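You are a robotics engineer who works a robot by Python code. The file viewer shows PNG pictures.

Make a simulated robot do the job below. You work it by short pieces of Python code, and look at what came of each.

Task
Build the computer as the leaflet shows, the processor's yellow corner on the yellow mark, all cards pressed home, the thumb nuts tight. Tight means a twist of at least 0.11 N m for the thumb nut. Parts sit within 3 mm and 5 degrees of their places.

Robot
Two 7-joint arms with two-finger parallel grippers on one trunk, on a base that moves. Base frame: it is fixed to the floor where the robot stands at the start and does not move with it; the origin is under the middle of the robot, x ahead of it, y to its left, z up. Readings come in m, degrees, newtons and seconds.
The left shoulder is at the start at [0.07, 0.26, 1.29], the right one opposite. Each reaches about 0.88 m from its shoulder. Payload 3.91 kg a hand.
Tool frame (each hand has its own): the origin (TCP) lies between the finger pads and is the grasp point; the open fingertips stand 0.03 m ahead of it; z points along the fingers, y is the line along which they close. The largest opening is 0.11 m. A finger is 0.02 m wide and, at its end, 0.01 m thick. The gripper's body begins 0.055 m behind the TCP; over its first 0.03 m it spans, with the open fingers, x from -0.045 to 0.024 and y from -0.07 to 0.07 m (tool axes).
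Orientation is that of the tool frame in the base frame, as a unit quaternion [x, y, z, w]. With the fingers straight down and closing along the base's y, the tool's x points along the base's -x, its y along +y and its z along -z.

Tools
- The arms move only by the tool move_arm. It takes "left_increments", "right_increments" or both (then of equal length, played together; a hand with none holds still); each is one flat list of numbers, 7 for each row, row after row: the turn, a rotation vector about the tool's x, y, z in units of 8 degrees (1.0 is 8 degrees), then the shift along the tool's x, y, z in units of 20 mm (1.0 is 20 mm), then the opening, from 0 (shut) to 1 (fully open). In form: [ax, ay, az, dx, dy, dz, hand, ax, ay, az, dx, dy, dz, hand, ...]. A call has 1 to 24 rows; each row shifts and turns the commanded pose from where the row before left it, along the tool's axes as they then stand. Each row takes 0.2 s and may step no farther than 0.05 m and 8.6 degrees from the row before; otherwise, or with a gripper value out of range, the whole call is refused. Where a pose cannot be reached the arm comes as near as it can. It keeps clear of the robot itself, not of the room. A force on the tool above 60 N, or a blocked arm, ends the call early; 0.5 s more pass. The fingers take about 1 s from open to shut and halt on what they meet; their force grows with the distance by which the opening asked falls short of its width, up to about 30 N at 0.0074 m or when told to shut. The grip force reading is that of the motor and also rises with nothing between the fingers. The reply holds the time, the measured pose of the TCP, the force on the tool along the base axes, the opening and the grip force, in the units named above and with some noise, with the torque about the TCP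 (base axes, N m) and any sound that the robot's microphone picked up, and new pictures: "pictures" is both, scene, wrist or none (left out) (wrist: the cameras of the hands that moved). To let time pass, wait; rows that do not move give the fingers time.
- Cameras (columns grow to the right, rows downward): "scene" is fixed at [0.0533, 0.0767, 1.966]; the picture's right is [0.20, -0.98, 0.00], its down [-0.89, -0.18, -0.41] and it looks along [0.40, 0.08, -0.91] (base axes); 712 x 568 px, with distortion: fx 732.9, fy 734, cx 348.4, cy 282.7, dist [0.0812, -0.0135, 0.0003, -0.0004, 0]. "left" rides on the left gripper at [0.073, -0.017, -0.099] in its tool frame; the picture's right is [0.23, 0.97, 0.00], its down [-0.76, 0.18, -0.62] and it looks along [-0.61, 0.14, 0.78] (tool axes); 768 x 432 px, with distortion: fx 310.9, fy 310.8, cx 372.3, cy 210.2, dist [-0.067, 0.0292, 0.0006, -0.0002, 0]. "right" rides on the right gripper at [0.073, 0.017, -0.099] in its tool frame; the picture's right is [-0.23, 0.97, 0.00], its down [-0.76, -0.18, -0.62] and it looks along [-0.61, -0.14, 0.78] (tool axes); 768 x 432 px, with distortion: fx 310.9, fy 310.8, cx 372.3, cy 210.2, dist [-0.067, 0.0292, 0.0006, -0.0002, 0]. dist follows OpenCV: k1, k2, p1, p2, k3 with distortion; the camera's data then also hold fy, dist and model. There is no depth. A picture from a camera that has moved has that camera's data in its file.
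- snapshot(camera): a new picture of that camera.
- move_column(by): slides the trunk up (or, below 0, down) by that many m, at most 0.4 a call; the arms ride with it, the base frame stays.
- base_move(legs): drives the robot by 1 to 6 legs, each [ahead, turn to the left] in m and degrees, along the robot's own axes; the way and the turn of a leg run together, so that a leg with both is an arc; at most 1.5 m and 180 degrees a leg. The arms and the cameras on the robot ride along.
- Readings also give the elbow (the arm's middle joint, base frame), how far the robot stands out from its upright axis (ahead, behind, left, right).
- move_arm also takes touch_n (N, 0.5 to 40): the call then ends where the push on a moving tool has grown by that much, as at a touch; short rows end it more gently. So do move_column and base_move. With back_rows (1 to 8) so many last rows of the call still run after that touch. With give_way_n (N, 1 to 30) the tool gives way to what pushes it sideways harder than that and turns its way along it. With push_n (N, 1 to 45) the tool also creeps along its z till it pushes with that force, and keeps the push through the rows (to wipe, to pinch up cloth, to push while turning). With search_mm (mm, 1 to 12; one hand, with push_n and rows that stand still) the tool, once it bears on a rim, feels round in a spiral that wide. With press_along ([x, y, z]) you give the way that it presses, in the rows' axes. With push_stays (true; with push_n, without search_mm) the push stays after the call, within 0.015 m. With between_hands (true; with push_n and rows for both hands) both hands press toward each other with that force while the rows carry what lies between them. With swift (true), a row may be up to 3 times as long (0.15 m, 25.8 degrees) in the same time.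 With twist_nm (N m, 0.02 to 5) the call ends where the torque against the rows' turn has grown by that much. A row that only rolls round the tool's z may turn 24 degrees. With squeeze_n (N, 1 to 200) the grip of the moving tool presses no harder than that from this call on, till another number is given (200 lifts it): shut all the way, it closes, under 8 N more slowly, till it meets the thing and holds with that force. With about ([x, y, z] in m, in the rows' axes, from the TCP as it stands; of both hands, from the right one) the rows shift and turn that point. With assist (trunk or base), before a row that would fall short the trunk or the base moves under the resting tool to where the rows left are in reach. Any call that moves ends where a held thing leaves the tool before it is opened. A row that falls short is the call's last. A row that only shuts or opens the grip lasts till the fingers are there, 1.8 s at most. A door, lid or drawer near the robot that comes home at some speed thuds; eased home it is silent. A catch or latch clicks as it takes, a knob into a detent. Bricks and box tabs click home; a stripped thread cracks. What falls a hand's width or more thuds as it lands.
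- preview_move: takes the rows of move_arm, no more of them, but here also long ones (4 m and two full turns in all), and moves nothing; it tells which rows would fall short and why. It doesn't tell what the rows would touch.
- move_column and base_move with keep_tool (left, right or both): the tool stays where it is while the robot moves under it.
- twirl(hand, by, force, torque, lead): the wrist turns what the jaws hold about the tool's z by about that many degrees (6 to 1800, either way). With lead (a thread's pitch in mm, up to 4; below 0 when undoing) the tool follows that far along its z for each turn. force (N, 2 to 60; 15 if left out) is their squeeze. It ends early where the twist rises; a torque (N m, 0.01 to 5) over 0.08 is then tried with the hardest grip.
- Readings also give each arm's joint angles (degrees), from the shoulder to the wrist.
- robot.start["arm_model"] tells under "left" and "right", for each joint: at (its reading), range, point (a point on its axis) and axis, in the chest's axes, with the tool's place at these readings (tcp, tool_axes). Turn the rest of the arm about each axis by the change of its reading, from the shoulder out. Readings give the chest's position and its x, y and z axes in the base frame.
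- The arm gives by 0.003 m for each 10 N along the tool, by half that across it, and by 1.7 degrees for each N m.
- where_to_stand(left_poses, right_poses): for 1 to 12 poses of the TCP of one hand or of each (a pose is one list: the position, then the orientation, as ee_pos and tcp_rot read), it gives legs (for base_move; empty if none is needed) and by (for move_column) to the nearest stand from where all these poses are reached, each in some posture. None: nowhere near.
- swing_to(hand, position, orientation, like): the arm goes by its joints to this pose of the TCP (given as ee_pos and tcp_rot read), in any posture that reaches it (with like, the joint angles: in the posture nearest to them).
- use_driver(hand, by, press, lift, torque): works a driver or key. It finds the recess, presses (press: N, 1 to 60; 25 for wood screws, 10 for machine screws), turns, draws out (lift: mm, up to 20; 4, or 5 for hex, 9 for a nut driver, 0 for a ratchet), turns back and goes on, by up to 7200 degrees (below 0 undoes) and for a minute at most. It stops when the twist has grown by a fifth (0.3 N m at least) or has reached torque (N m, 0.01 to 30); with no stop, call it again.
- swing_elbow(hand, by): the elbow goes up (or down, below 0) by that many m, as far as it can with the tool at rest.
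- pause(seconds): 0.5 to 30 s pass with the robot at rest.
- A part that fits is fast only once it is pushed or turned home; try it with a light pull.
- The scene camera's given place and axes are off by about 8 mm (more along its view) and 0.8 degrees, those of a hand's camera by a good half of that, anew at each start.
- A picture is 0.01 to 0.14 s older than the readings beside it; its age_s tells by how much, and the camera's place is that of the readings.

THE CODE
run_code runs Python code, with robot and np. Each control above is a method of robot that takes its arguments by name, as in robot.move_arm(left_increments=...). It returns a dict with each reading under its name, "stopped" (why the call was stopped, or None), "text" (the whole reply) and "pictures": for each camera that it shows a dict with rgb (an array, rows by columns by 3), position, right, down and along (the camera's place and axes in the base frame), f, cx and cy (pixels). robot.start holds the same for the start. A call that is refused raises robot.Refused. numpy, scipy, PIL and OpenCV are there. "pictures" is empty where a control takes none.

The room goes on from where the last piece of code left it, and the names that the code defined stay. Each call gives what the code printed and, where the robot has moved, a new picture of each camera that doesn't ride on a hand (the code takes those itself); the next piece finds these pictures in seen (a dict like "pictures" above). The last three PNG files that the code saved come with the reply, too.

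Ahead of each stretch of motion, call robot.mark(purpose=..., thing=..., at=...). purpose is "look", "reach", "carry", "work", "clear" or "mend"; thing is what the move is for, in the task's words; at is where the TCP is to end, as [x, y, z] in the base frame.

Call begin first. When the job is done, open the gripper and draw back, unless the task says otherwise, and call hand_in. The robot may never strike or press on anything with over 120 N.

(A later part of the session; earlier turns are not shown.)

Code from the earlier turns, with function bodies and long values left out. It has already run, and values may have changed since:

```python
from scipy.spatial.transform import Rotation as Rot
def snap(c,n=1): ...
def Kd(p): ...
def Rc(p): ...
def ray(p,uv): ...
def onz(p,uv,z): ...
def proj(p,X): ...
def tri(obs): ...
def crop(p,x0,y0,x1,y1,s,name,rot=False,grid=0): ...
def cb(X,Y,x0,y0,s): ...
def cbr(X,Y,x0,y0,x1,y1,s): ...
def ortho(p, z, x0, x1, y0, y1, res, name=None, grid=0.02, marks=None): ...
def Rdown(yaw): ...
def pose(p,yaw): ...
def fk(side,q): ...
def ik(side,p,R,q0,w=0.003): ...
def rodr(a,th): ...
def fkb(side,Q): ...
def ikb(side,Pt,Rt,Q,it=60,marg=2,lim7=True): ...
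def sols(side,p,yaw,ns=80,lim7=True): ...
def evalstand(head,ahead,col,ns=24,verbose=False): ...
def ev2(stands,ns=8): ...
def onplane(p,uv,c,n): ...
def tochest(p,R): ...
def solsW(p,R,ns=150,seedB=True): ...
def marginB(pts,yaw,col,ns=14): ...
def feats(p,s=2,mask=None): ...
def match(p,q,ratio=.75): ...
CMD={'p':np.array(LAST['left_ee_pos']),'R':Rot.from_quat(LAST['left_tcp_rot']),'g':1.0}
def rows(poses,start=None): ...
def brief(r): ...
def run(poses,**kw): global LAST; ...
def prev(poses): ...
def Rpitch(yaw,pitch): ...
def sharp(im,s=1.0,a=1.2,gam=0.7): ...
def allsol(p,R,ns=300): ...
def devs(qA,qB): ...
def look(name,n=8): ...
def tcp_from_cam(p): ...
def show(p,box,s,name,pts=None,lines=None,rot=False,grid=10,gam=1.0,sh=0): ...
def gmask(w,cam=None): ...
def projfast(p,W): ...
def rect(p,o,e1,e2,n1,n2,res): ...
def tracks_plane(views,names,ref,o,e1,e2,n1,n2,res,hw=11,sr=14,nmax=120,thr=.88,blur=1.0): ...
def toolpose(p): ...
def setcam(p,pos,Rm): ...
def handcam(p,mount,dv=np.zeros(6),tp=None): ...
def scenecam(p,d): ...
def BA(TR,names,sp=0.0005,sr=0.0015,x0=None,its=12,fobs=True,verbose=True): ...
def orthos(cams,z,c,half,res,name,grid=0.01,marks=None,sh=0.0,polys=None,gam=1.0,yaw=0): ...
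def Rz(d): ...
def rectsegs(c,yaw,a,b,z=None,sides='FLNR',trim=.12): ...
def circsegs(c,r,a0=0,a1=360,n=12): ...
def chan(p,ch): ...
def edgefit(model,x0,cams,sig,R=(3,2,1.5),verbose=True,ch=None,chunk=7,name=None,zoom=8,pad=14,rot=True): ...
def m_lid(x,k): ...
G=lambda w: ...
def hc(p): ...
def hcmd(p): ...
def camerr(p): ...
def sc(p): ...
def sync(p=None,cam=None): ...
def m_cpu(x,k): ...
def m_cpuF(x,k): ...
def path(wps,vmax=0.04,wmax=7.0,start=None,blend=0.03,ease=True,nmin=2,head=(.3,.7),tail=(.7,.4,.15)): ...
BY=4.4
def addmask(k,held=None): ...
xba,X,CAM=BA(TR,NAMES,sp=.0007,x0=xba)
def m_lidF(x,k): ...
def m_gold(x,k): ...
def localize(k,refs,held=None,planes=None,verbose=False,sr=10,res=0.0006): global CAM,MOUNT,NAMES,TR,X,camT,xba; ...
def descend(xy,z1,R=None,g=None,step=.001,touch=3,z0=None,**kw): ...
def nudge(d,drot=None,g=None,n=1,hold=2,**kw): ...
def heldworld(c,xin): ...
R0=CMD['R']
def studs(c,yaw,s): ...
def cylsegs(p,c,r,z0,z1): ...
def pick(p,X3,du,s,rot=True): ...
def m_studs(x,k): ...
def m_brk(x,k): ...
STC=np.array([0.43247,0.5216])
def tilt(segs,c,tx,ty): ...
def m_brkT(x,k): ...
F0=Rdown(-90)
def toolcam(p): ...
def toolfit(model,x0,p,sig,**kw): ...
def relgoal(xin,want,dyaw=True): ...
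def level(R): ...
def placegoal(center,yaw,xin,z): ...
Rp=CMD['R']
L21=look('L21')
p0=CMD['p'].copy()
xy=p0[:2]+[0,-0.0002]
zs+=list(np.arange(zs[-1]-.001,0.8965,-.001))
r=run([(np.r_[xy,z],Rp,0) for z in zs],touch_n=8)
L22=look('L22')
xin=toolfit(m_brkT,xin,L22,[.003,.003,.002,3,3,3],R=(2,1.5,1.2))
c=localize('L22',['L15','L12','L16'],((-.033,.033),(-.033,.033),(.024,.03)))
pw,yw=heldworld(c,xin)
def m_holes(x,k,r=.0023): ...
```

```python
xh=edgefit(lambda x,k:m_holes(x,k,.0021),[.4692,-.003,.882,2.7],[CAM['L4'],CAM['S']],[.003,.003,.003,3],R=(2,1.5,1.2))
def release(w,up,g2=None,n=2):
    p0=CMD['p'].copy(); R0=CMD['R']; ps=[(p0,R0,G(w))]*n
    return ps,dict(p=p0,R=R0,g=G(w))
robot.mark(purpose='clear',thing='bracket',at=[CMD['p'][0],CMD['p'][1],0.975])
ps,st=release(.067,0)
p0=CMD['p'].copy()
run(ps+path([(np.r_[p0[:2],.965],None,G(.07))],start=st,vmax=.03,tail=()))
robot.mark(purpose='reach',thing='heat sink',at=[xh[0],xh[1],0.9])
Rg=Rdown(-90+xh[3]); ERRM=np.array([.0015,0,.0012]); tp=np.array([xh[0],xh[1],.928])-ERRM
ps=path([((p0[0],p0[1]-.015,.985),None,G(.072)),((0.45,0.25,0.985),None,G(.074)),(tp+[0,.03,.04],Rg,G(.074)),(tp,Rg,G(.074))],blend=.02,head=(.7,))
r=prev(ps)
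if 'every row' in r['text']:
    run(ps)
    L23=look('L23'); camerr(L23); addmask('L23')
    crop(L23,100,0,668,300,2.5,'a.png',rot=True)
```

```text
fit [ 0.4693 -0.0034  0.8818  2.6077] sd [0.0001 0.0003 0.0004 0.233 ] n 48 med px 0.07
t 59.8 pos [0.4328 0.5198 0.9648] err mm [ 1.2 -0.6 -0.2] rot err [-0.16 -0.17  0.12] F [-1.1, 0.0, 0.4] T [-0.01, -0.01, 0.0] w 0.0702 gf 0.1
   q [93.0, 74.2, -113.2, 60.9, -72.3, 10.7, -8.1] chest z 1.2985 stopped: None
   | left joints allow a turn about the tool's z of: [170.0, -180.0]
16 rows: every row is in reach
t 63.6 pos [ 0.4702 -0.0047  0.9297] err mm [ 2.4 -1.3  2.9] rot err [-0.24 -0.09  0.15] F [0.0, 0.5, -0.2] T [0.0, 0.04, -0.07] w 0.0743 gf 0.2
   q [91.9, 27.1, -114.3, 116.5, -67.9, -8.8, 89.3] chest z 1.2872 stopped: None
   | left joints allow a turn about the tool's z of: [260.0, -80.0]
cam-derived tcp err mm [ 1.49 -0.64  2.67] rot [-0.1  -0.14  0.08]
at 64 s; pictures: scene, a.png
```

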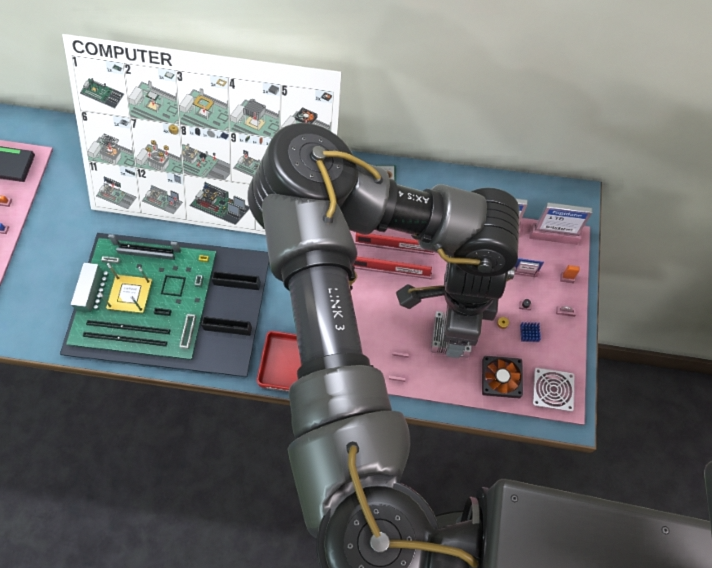

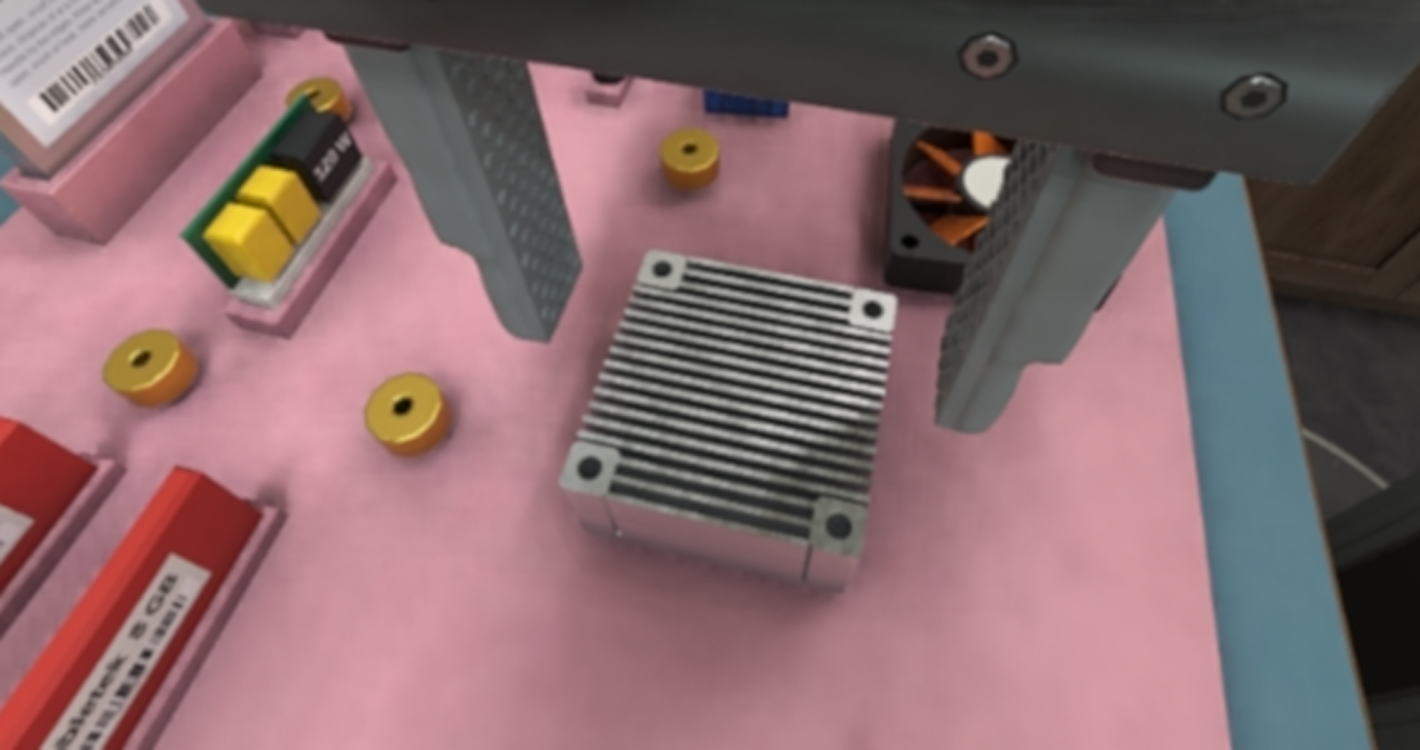

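```python
def m_holesT(x,k): return tilt(m_holes(x,k,.0023),x[:3],x[4],x[5])
xin=toolfit(lambda x,k:m_holes(x,k,.0023),[0,.0007,-.0478,0],L23,[.003,.003,.003,3],R=(4,2,1.2),name='a.png',zoom=6)
def m_hs(x,k): return m_holes(x,k,.0023)+rectsegs([x[0],x[1],x[2]-x[4]],x[3],.06,.06,sides='L')
xq=toolfit(m_hs,np.r_[xin,.028],L23,[.003,.003,.003,3,.005],R=(4,2,1.2),name='b.png',zoom=6)
```

```text
fit [ 0.0008  0.0014 -0.0467 -0.0328] sd [0.0001 0.0001 0.0002 0.0901] n 24 med px 0.16
fit [ 0.0008  0.0014 -0.0467  0.0194  0.0227] sd [0.0001 0.0001 0.0002 0.0876 0.0004] n 35 med px 0.20
at 64 s; pictures: a.png, b.png
```

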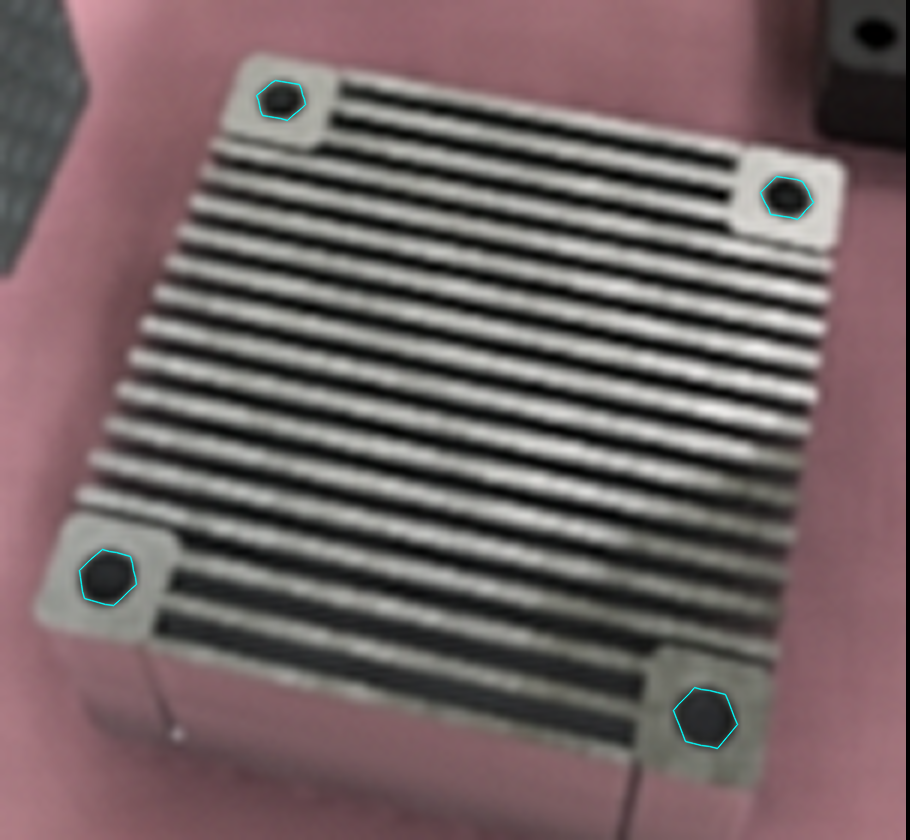

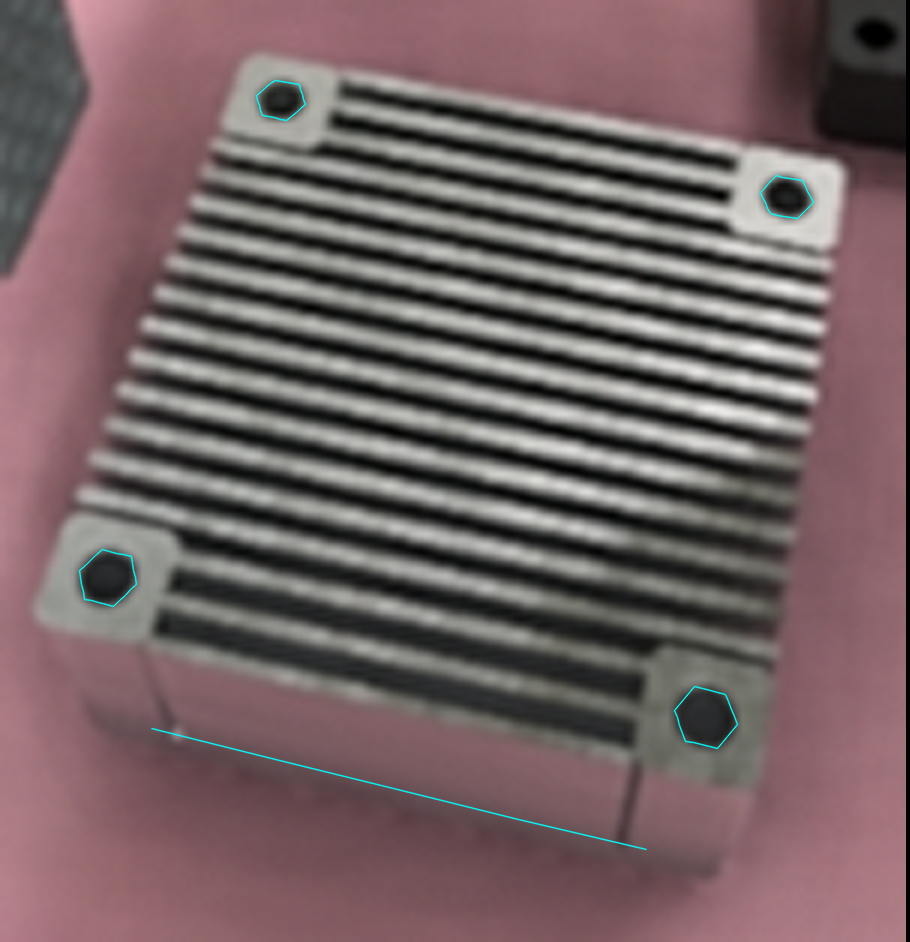

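```python
pg,Rg=relgoal(xin,[0,-.0005,-.018]); Rg=level(Rg); print(pg)
ps=path([(pg,Rg,G(.068))],vmax=.01); ps+=[(pg,Rg,0),(pg,Rg,0),(pg,Rg,0)]
r=run(ps,squeeze_n=28)
L24=look('L24'); addmask('L24')
xin=toolfit(m_holesT,[0,0,-.018,0,0,0],L24,[.003,.003,.002,3,1,1],R=(3,2,1.2),name='a.png',zoom=5)
```

```text
[ 0.4685 -0.0014  0.8981]
t 66.0 pos [ 0.4693 -0.0027  0.9015] err mm [ 0.8 -1.3  3.4] rot err [-0.16 -0.    0.02] F [-0.2, -0.3, -0.5] T [0.0, -0.01, 0.04] w 0.0591 gf 29.9
   q [88.4, 27.0, -115.3, 113.4, -66.2, -11.4, 86.0] chest z 1.2872 stopped: None
   | left joints allow a turn about the tool's z of: [260.0, -90.0]
fit [ 0.0001 -0.0014 -0.0183  0.2359  0.0576  0.0326] sd [0.0001 0.0001 0.0002 0.1067 0.2072 0.2357] n 24 med px 0.14
at 66 s; pictures: scene, a.png
```

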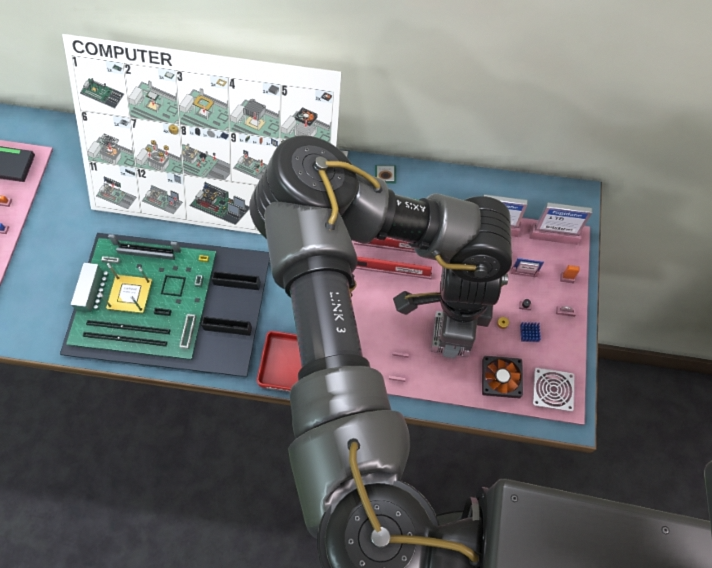

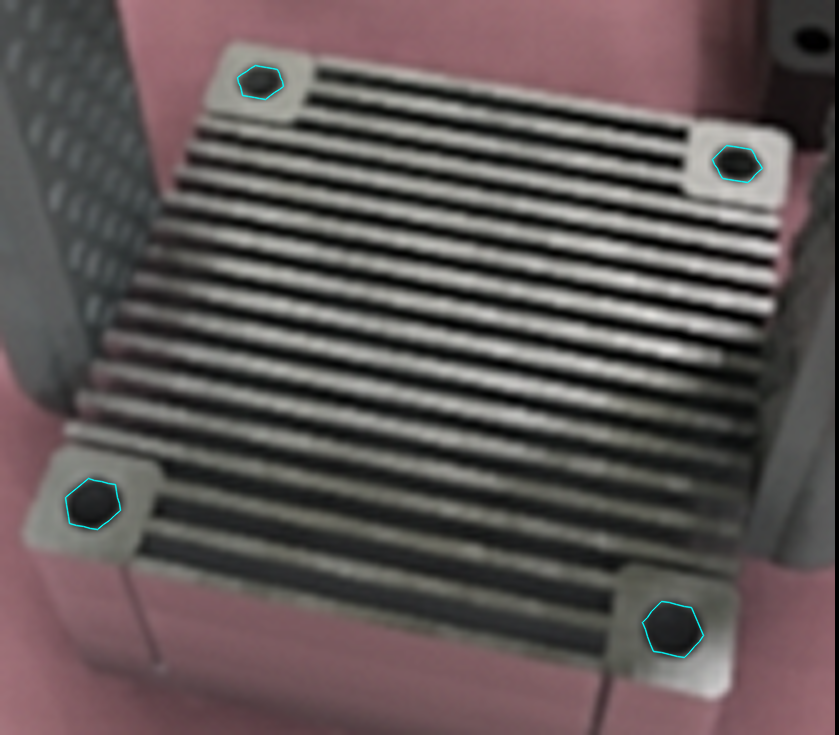

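```python
STC=np.array([0.4324,0.5218]); ERRB=np.array([0.0009,0.0,0.0002])
def carry(tp,Rp,lift,zt,via=None,slow=.022,thing='',at=None,vslow=.008,vmax=.04):
    p0=CMD['p'].copy(); g=CMD['g']
    top=np.r_[tp[:2],zt]; d=tp[:2]-p0[:2]; d/=np.linalg.norm(d)
    W=[(p0+[0,0,lift],None,g)]+(via or [])+[(np.r_[tp[:2]-d*.03,zt],Rp,g),(tp+[0,0,min(slow,zt-tp[2]-.001)],Rp,g)]
    ps=path(W,blend=.02,tail=(.6,.3),vmax=vmax)
    ps+=path([(tp,Rp,g)],vmax=vslow,start=dict(p=ps[-1][0],R=Rp,g=g),head=(1,),tail=(.6,.25))
    r=prev(ps)
    if 'every row' not in r['text']: return None
    robot.mark(purpose='carry',thing=thing,at=[float(v) for v in (at if at is not None else tp)])
    return run(ps)
tp,Rp=placegoal(STC,BY,xin,0.976); tp=tp-ERRB
r=carry(tp,Rp,.05,1.0,via=[((0.455,0.12,0.99),None,0)],thing='heat sink',at=[tp[0],tp[1],0.921])
HS=((-.036,.034),(-.034,.034),(.016,.048))
L25=look('L25'); addmask('L25'); xin=toolfit(m_holesT,xin,L25,[.003,.003,.002,3,1,1],R=(2,1.5,1.2))
c=localize('L25',['L11','L19','L20'],HS)
def bottomworld(c,xin,h):
    Rw=c['Rt']*F0.inv(); Ro=Rot.from_rotvec([xin[4],xin[5],0],degrees=True) if len(xin)>4 else Rot.identity()
    return c['tcp']+Rw.apply(xin[:3]+Ro.apply([0,0,-h])),Rw.as_rotvec(degrees=True)[2]+xin[3],(Rw*Ro).apply([0,0,1])
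pw,yw,up=bottomworld(c,xin,.028); print(pw,yw,'off mm',(pw[:2]-STC)*1000,'lean',np.degrees(up[:2]))
show(L25,(265,50,480,255),6,'a.png',rot=True,sh=1.5,gam=.7);
```

```text
21 rows: every row is in reach
t 70.6 pos [0.4325 0.5239 0.9755] err mm [ 1.2  0.7 -0.3] rot err [-0.23 -0.25  0.05] F [0.5, -0.3, -1.3] T [0.01, 0.01, -0.03] w 0.0591 gf 30.1
   q [105.4, 73.8, -126.1, 62.2, -72.8, 13.8, -7.4] chest z 1.2836 stopped: None
   | left joints allow a turn about the tool's z of: [170.0, -180.0]
fit [ 0.0001 -0.0014 -0.0183  0.2678  0.0444 -0.0112] sd [0.0001 0.0001 0.0002 0.1068 0.2047 0.239 ] n 24 med px 0.12
L25 28 tracks; tcp [0.4322 0.5234 0.9745] err to cmd [ 0.9   0.24 -1.32] [-0.05 -0.1   0.08] mount [ 3.21 -0.02 -4.15]
[0.4325 0.522  0.9282] 4.507843709287588 off mm [0.0811 0.244 ] lean [-0.1118  0.0029]
at 71 s; pictures: scene, a.png
```

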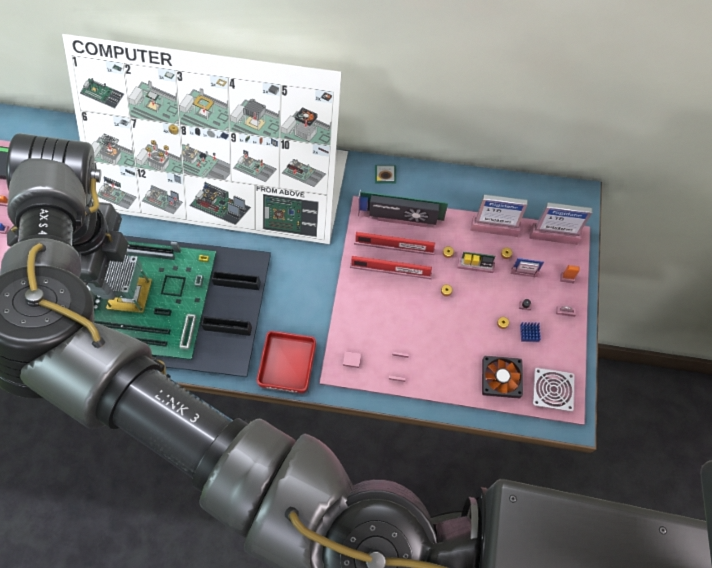

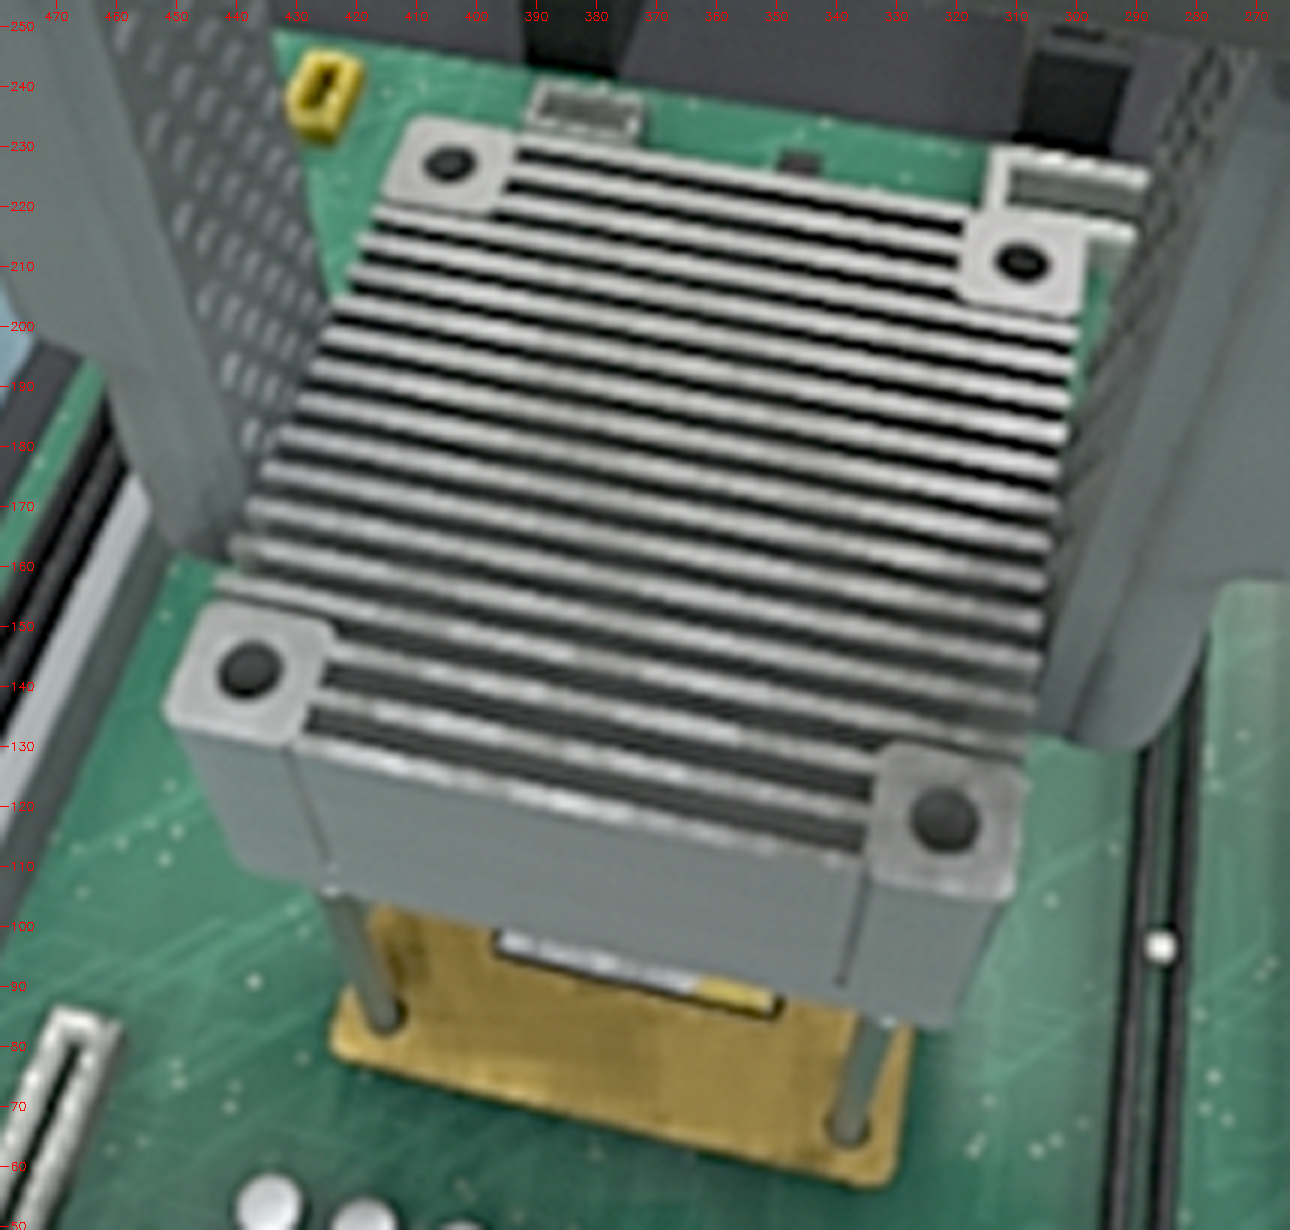

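```python
def slide(steps,zend,xy=None,touch=8,fine=.001):
    p0=CMD['p'].copy(); xy=p0[:2] if xy is None else xy
    zs=list(p0[2]-np.cumsum(steps)); zs+=list(np.arange(zs[-1]-fine,zend,-fine)); print(len(zs),'rows')
    r=run([(np.r_[xy,z],CMD['R'],CMD['g']) for z in zs],touch_n=touch)
    if r['stopped']: CMD['p'][2]=r['left_ee_pos'][2]
    return r
r=slide([.001,.001,.001,.0015,.002,.003]+[.004]*9+[.003,.002,.0015],0.9165,touch=9)
L26=look('L26'); addmask('L26'); xin=toolfit(m_holesT,xin,L26,[.003,.003,.002,3,1,1],R=(2,1.5,1.2))
c=localize('L26',['L22','L21','L25'],HS)
pw,yw,up=bottomworld(c,xin,.028); print(pw,yw,'off mm',(pw[:2]-STC)*1000,'lean',np.degrees(up[:2]))
show(L26,(265,50,480,265),6,'a.png',rot=True,sh=1.5,gam=.7);
```

```text
25 rows
t 73.0 pos [0.4321 0.5242 0.9626] err mm [ 0.8  1.  44.8] rot err [-0.32 -0.17  0.05] F [1.1, 0.4, -1.7] T [0.0, 0.02, 0.0] w 0.0591 gf 29.9
   q [102.6, 73.5, -125.6, 61.9, -70.5, 14.4, -6.9] chest z 1.2835 stopped: stopped in row 10 (left hand): the force on the tool changed by as much as was asked; the commanded pose now lies on the row's line, as far along as the tool got
   | left joints allow a turn about the tool's z of: [170.0, -180.0]
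   | stopped in row 10 (left hand): the force on the tool changed by as much as was asked; the commanded pose now lies on the row's line, as far along as the tool got
fit [ 0.0001 -0.0014 -0.0183  0.2601  0.0811 -0.0129] sd [0.0001 0.0001 0.0002 0.1069 0.2054 0.2376] n 24 med px 0.12
L26 29 tracks; tcp [0.4319 0.5239 0.9604] err to cmd [ 0.61  0.66 -2.17] [-0.24 -0.04 -0.01] mount [ 3.22  0.   -4.05]
[0.4321 0.5223 0.9141] 4.411549705584857 off mm [-0.2527  0.5004] lean [-0.0424  0.1621]
at 73 s; pictures: scene, a.png
```

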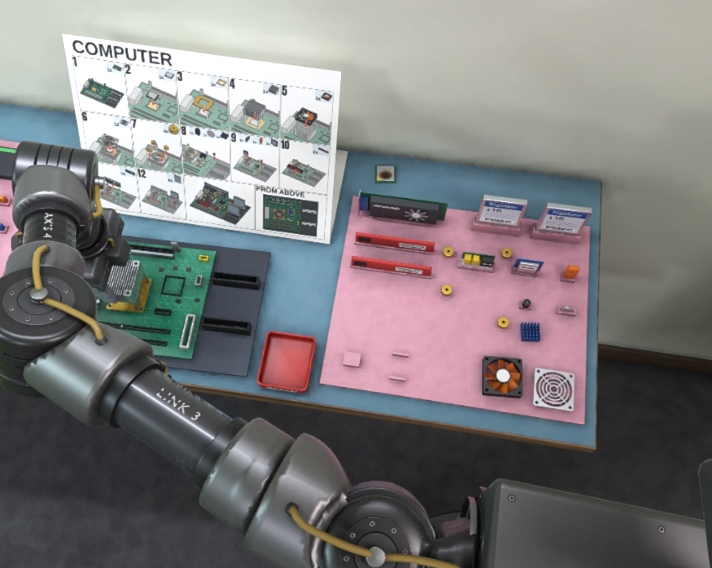

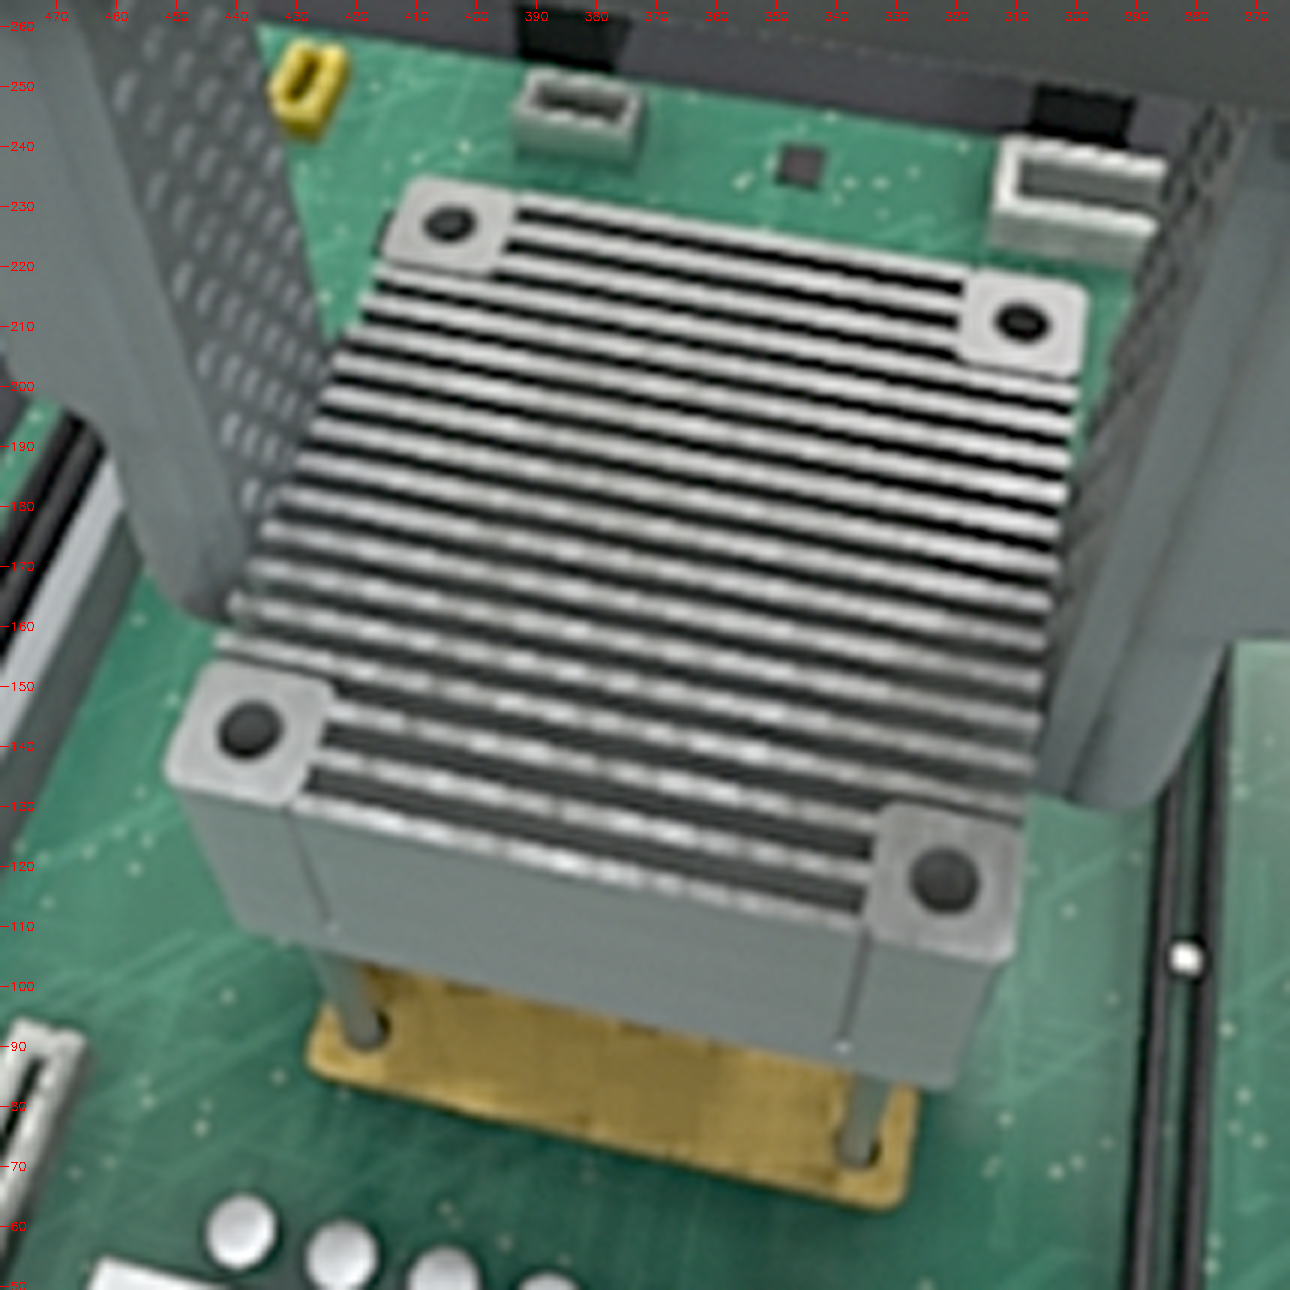

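```python
CMD['p'][2]=c['tcp'][2]
r=slide([.0003,.0007,.001,.0015,.002]+[.003]*10+[.002,.0012],0.916,xy=CMD['p'][:2]+[0,-.0004],touch=9)
L27=look('L27'); addmask('L27'); xin=toolfit(m_holesT,xin,L27,[.003,.003,.002,3,1,1],R=(2,1.5,1.2))
c=localize('L27',['L22','L21','L26'],HS)
pw,yw,up=bottomworld(c,xin,.028); print(pw,yw,'off mm',(pw[:2]-STC)*1000,'lean',np.degrees(up[:2]))
show(L27,(265,50,480,265),6,'a.png',rot=True,sh=1.5,gam=.7);
```

```text
22 rows
t 78.4 pos [0.432  0.5224 0.9215] err mm [ 0.7 -0.4  4.8] rot err [-0.24 -0.09 -0.03] F [0.6, 1.1, 0.2] T [0.03, 0.02, -0.01] w 0.0591 gf 30.5
   q [94.6, 72.1, -124.8, 60.5, -63.4, 16.0, -4.8] chest z 1.2836 stopped: stopped in row 22 (left hand): the force on the tool changed by as much as was asked; the commanded pose now lies on the row's line, as far along as the tool got
   | left joints allow a turn about the tool's z of: [170.0, -180.0]
   | stopped in row 22 (left hand): the force on the tool changed by as much as was asked; the commanded pose now lies on the row's line, as far along as the tool got
fit [-0.     -0.0012 -0.0183  0.3514  0.0121 -0.2109] sd [0.0001 0.0001 0.0003 0.1277 0.2616 0.2753] n 23 med px 0.23
L27 30 tracks; tcp [0.4319 0.5226 0.9202] err to cmd [ 0.62 -0.16 -1.28] [-0.08 -0.09 -0.02] mount [ 3.21 -0.   -4.08]
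[0.4322 0.5213 0.874 ] 4.497846100138197 off mm [-0.225  -0.4568] lean [-0.2969  0.056 ]
at 78 s; pictures: scene, a.png
```

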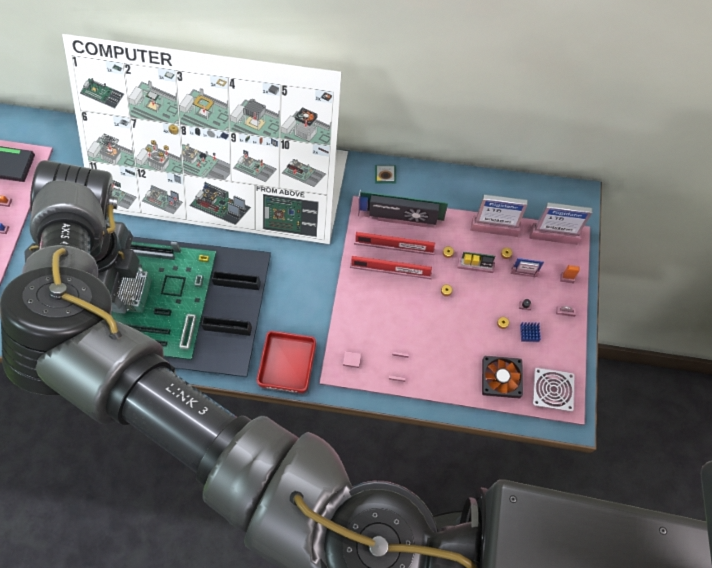

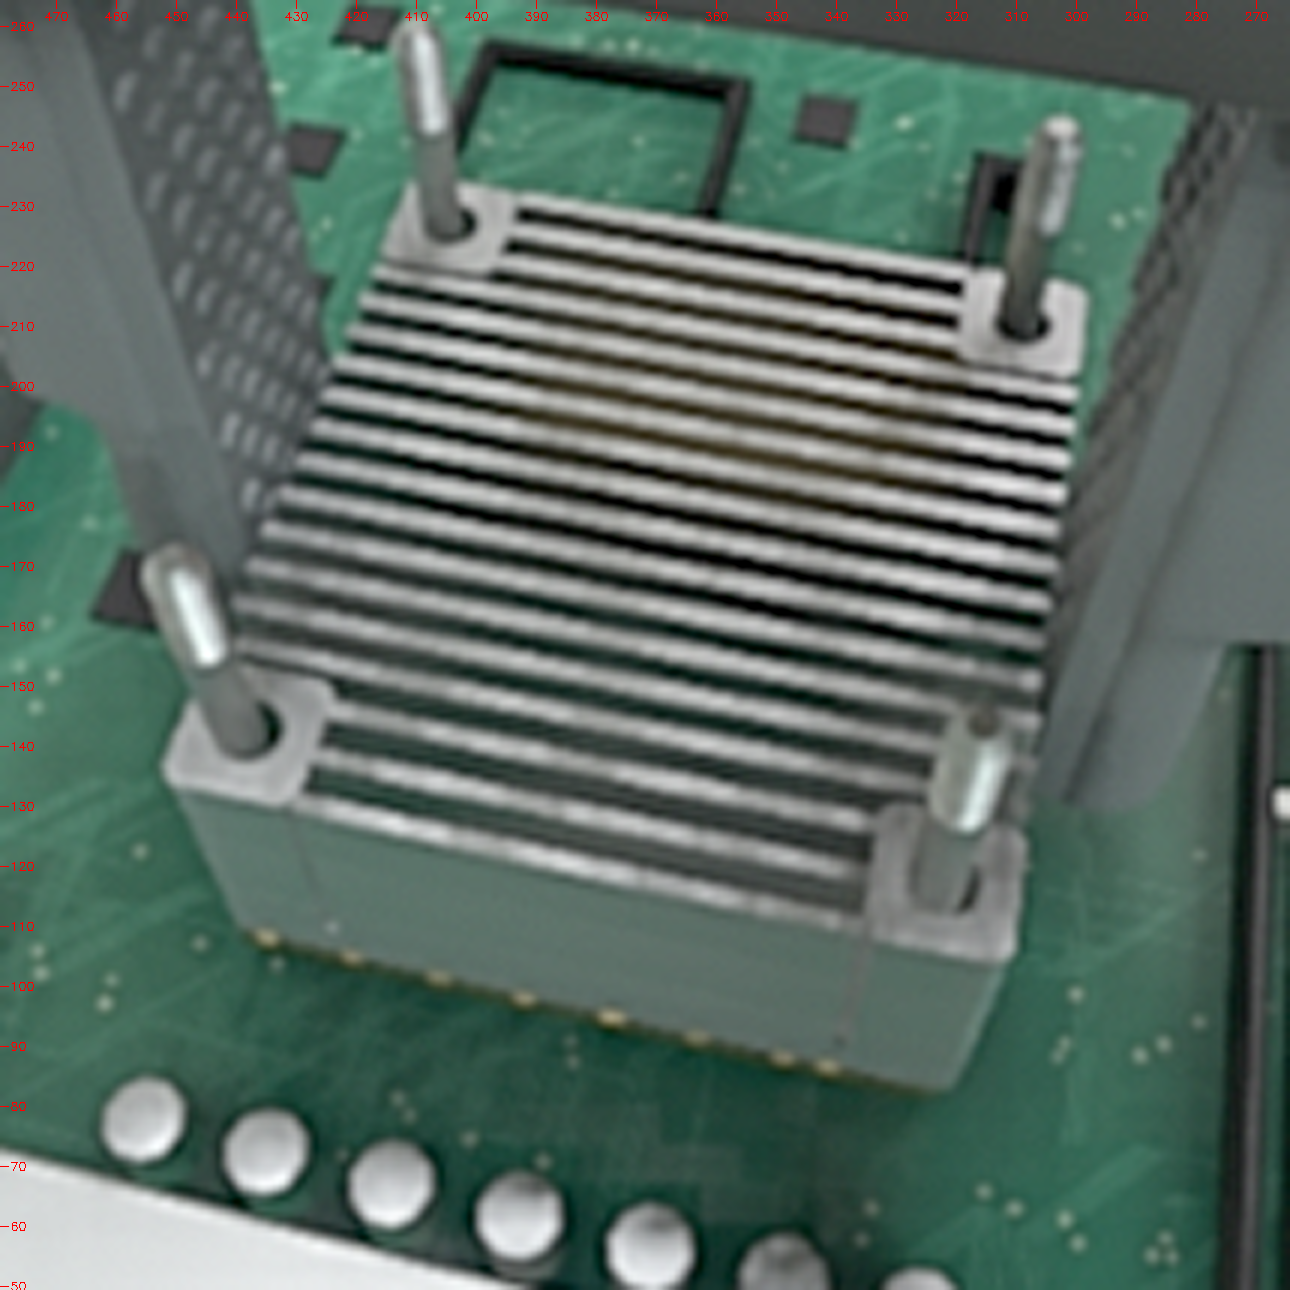

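```python
CMD['p'][2]=c['tcp'][2]+.0003
orthos([CAM['L4'],CAM['S'],hc(L23)],0.869,(0.418,-0.09),0.045,0.00018,'a.png',sh=1,gam=.6)
orthos([CAM['S'],R0],0.863,(0.415,-0.165),0.045,0.00018,'b.png',sh=1)
```

```text
Traceback (most recent call last):
  File "code67", line 4, in <module>
    orthos([CAM['S'],R0],0.863,(0.415,-0.165),0.045,0.00018,'b.png',sh=1)
    ~~~~~~^^^^^^^^^^^^^^^^^^^^^^^^^^^^^^^^^^^^^^^^^^^^^^^^^^^^^^^^^^^^^^^
  File "code30", line 6, in orthos
    q=dict(p)
TypeError: Single rotation is not subscriptable.
at 78 s; pictures: a.png
```

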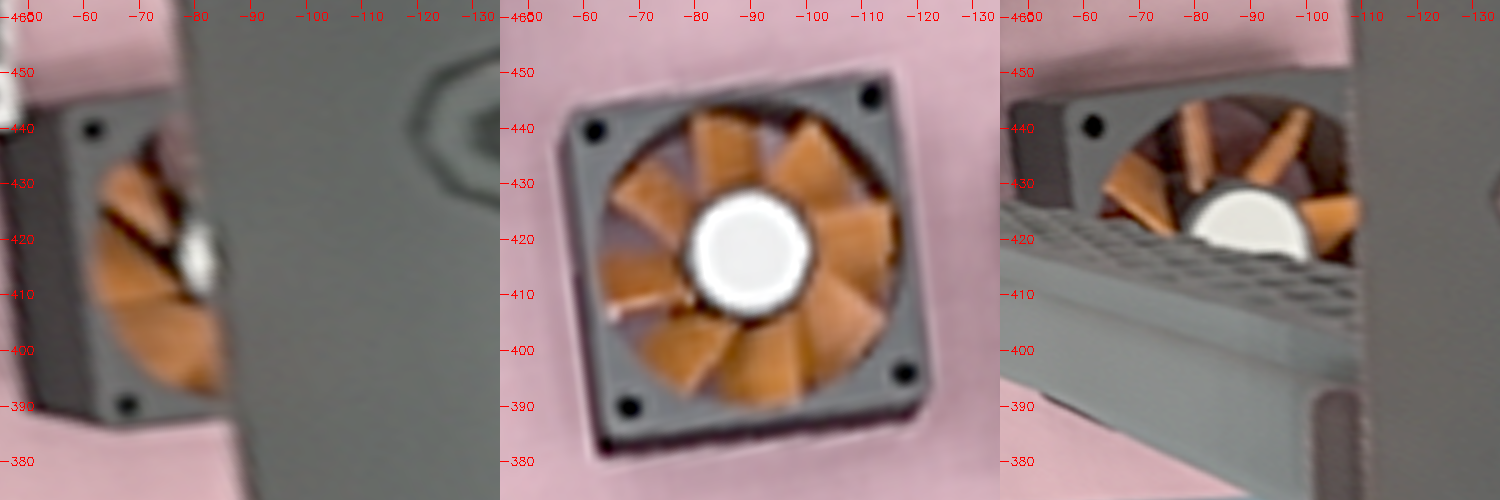

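```python
xf=edgefit(lambda x,k:m_holes(x,k,.0021),[.4177,-.0898,.869,7.1],[CAM['S']],[.003,.003,.0001,3],R=(2,1.5,1.2))
def leave(w,zup,thing,vmax=.03,w2=None):
    p0=CMD['p'].copy(); robot.mark(purpose='clear',thing=thing,at=[float(p0[0]),float(p0[1]),float(zup)])
    ps,st=release(w,0)
    return run(ps+path([(np.r_[p0[:2],zup],None,G(w2 or w))],start=st,vmax=vmax,tail=(.7,)))
def reach(tp,Rg,w,zt,thing,at=None,via=None,drop=.035,vmax=.04,w0=None):
    p0=CMD['p'].copy(); d=tp[:2]-p0[:2]; d/=np.linalg.norm(d)
    W=[(np.r_[p0[:2]+d*.03,max(zt,p0[2])],None,G(w0) if w0 else None)]+(via or [])+[(np.r_[tp[:2]-d*.025,tp[2]+drop],Rg,G(w)),(tp+[0,0,drop*.4],Rg,G(w)),(tp,Rg,G(w))]
    ps=path(W,blend=.02,head=(.6,),vmax=vmax); r=prev(ps)
    if 'every row' not in r['text']: return None
    robot.mark(purpose='reach',thing=thing,at=[float(v) for v in (at if at is not None else tp)])
    return run(ps)
leave(.068,.972,'heat sink')
ERRM=np.array([.0012,-.001,.0025])
tp=np.array([xf[0],xf[1],.914])-ERRM
r=reach(tp,Rdown(-90+xf[3]),.074,.98,'fan',at=[xf[0],xf[1],.89])
L28=look('L28'); camerr(L28); addmask('L28')
xin=toolfit(lambda x,k:m_holes(x,k,.0023),[0,0,-.045,0],L28,[.003,.003,.003,3],R=(4,2,1.2),name='b.png',zoom=6)
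crop(L28,100,0,668,300,2.5,'a.png',rot=True)
```

```text
fit [ 0.4176 -0.0899  0.869   6.9632] sd [0.0003 0.0003 0.0001 0.416 ] n 23 med px 0.06
t 80.5 pos [0.4324 0.5223 0.9725] err mm [ 1.1 -0.5  0.5] rot err [-0.16 -0.01 -0.03] F [-0.4, -0.8, -0.2] T [0.02, 0.0, 0.02] w 0.0683 gf 0.1
   q [103.3, 74.1, -123.2, 62.0, -73.5, 12.9, -7.8] chest z 1.2836 stopped: None
   | left joints allow a turn about the tool's z of: [170.0, -180.0]
19 rows: every row is in reach
t 84.7 pos [ 0.4183 -0.0882  0.913 ] err mm [1.9 0.7 1.5] rot err [ 0.09 -0.08  0.26] F [0.7, -0.5, -0.4] T [0.0, 0.02, 0.01] w 0.0734 gf 0.1
   q [88.4, 12.7, -115.6, 119.0, -67.7, -13.7, 110.5] chest z 1.2958 stopped: None
   | left joints allow a turn about the tool's z of: [280.0, -60.0]
cam-derived tcp err mm [1.53 0.71 3.06] rot [ 0.09 -0.13  0.16]
fit [-0.0007 -0.002  -0.0437 -0.1329] sd [0.0001 0.0001 0.0002 0.0841] n 24 med px 0.09
at 85 s; pictures: scene, b.png, a.png
```

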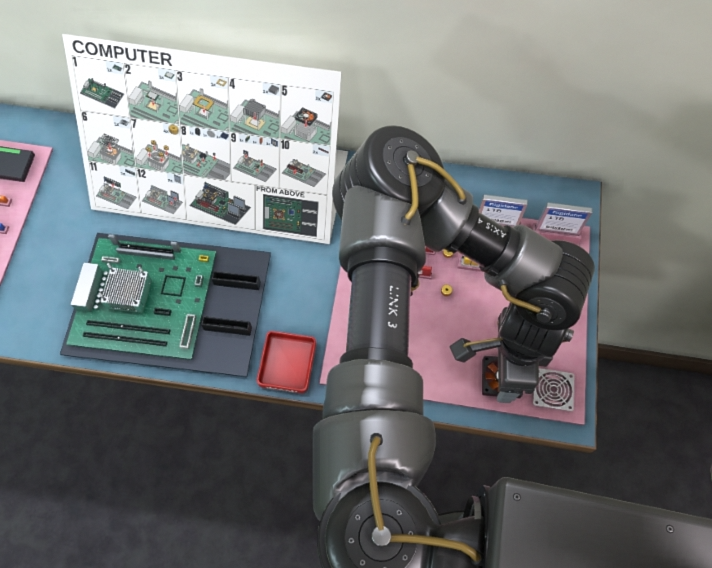

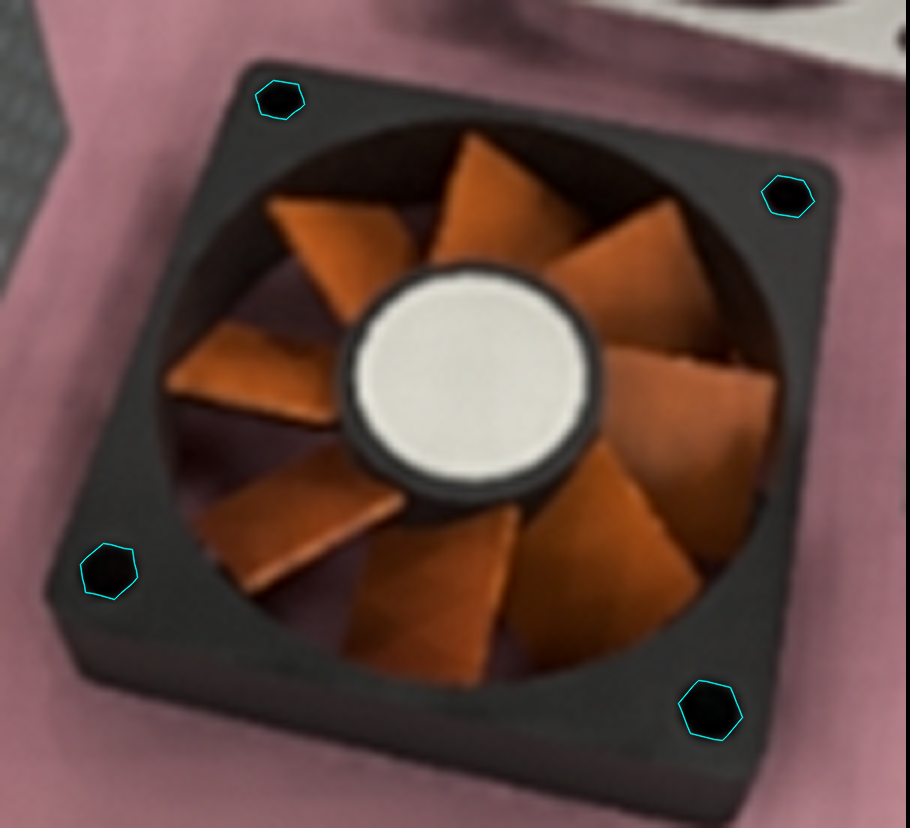

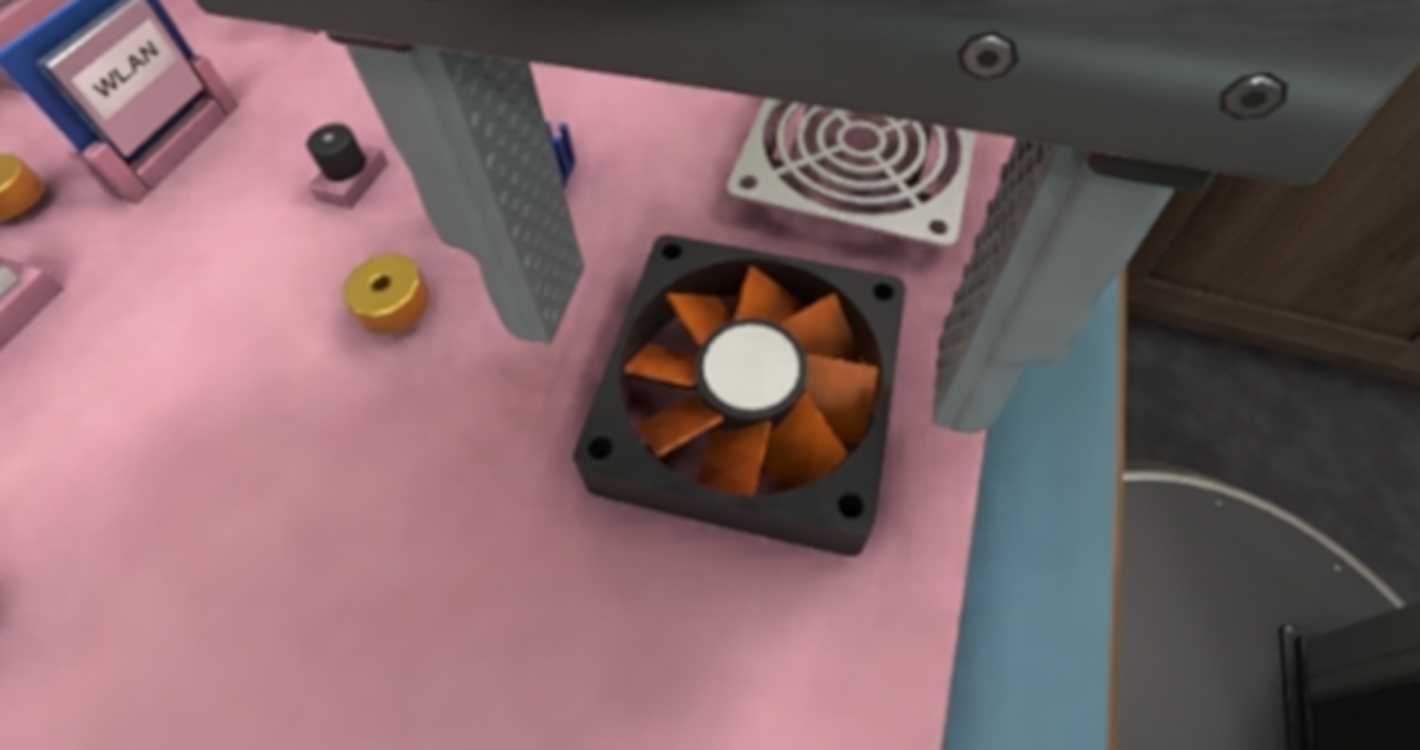

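```python
def grasp(xin,want,w,sq,vmax=.01,dyaw=True):
    pg,Rg=relgoal(xin,want,dyaw); Rg=level(Rg)
    ps=path([(pg,Rg,G(w))],vmax=vmax); ps+=[(pg,Rg,0),(pg,Rg,0),(pg,Rg,0)]
    return run(ps,squeeze_n=sq)
r=grasp(xin,[0,0,-.021],.068,22)
L29=look('L29'); addmask('L29')
xin=toolfit(m_holesT,[0,0,-.021,0,0,0],L29,[.003,.003,.002,3,1,1],R=(3,2,1.2))
assert abs(r['left_gripper_width']-.0592)<.001 and abs(xin[2]+.021)<.002
tp,Rp=placegoal(STC,BY,xin,0.9263+.015-xin[2]+.003); tp=tp-np.array([.0008,.0002,-.0008])
r=carry(tp,Rp,.05,0.99,via=[((0.42,0.06,0.98),None,0)],thing='fan',at=[tp[0],tp[1],0.938])
FN=((-.036,.034),(-.034,.034),(.019,.038))
L30=look('L30'); addmask('L30'); xin=toolfit(m_holesT,xin,L30,[.003,.003,.002,3,1,1],R=(2,1.5,1.2))
c=localize('L30',['L26','L19','L25'],FN)
pw,yw,up=bottomworld(c,xin,.015); print(pw,yw,'off mm',(pw[:2]-STC)*1000,'lean',np.degrees(up[:2]))
show(L30,(265,50,480,255),6,'a.png',rot=True,sh=1.5,gam=.7);
```

```text
t 87.5 pos [ 0.4153 -0.091   0.8909] err mm [-0.6 -0.1  2.2] rot err [-0.47 -0.35  0.39] F [-0.2, -0.1, 0.0] T [-0.03, 0.0, -0.02] w 0.0592 gf 17.4
   q [85.3, 12.4, -116.6, 116.7, -66.5, -16.5, 108.3] chest z 1.2958 stopped: None
   | left joints allow a turn about the tool's z of: [280.0, -60.0]
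fit [ 0.0001  0.0011 -0.0208  0.0554  0.3745  0.2318] sd [0.0001 0.0001 0.0002 0.0962 0.1908 0.234 ] n 24 med px 0.08
23 rows: every row is in reach
t 92.6 pos [0.4316 0.5208 0.9639] err mm [ 0.   0.3 -2. ] rot err [-0.32 -0.17  0.11] F [-0.6, -0.6, -0.2] T [-0.07, -0.03, 0.04] w 0.0592 gf 17.2
   q [100.5, 73.7, -124.9, 62.7, -68.8, 14.0, -5.5] chest z 1.2969 stopped: None
   | left joints allow a turn about the tool's z of: [170.0, -180.0]
fit [ 0.0001  0.0011 -0.0208  0.0415  0.4716  0.3182] sd [0.0001 0.0001 0.0002 0.0995 0.1962 0.2367] n 24 med px 0.08
L30 29 tracks; tcp [0.4313 0.5214 0.9637] err to cmd [-0.3   0.85 -2.19] [-0.14 -0.17  0.15] mount [ 3.27 -0.01 -4.07]
[0.4313 0.5225 0.9279] 4.53939944611807 off mm [-1.0975  0.7115] lean [ 0.188  -0.3053]
at 93 s; pictures: scene, a.png
```

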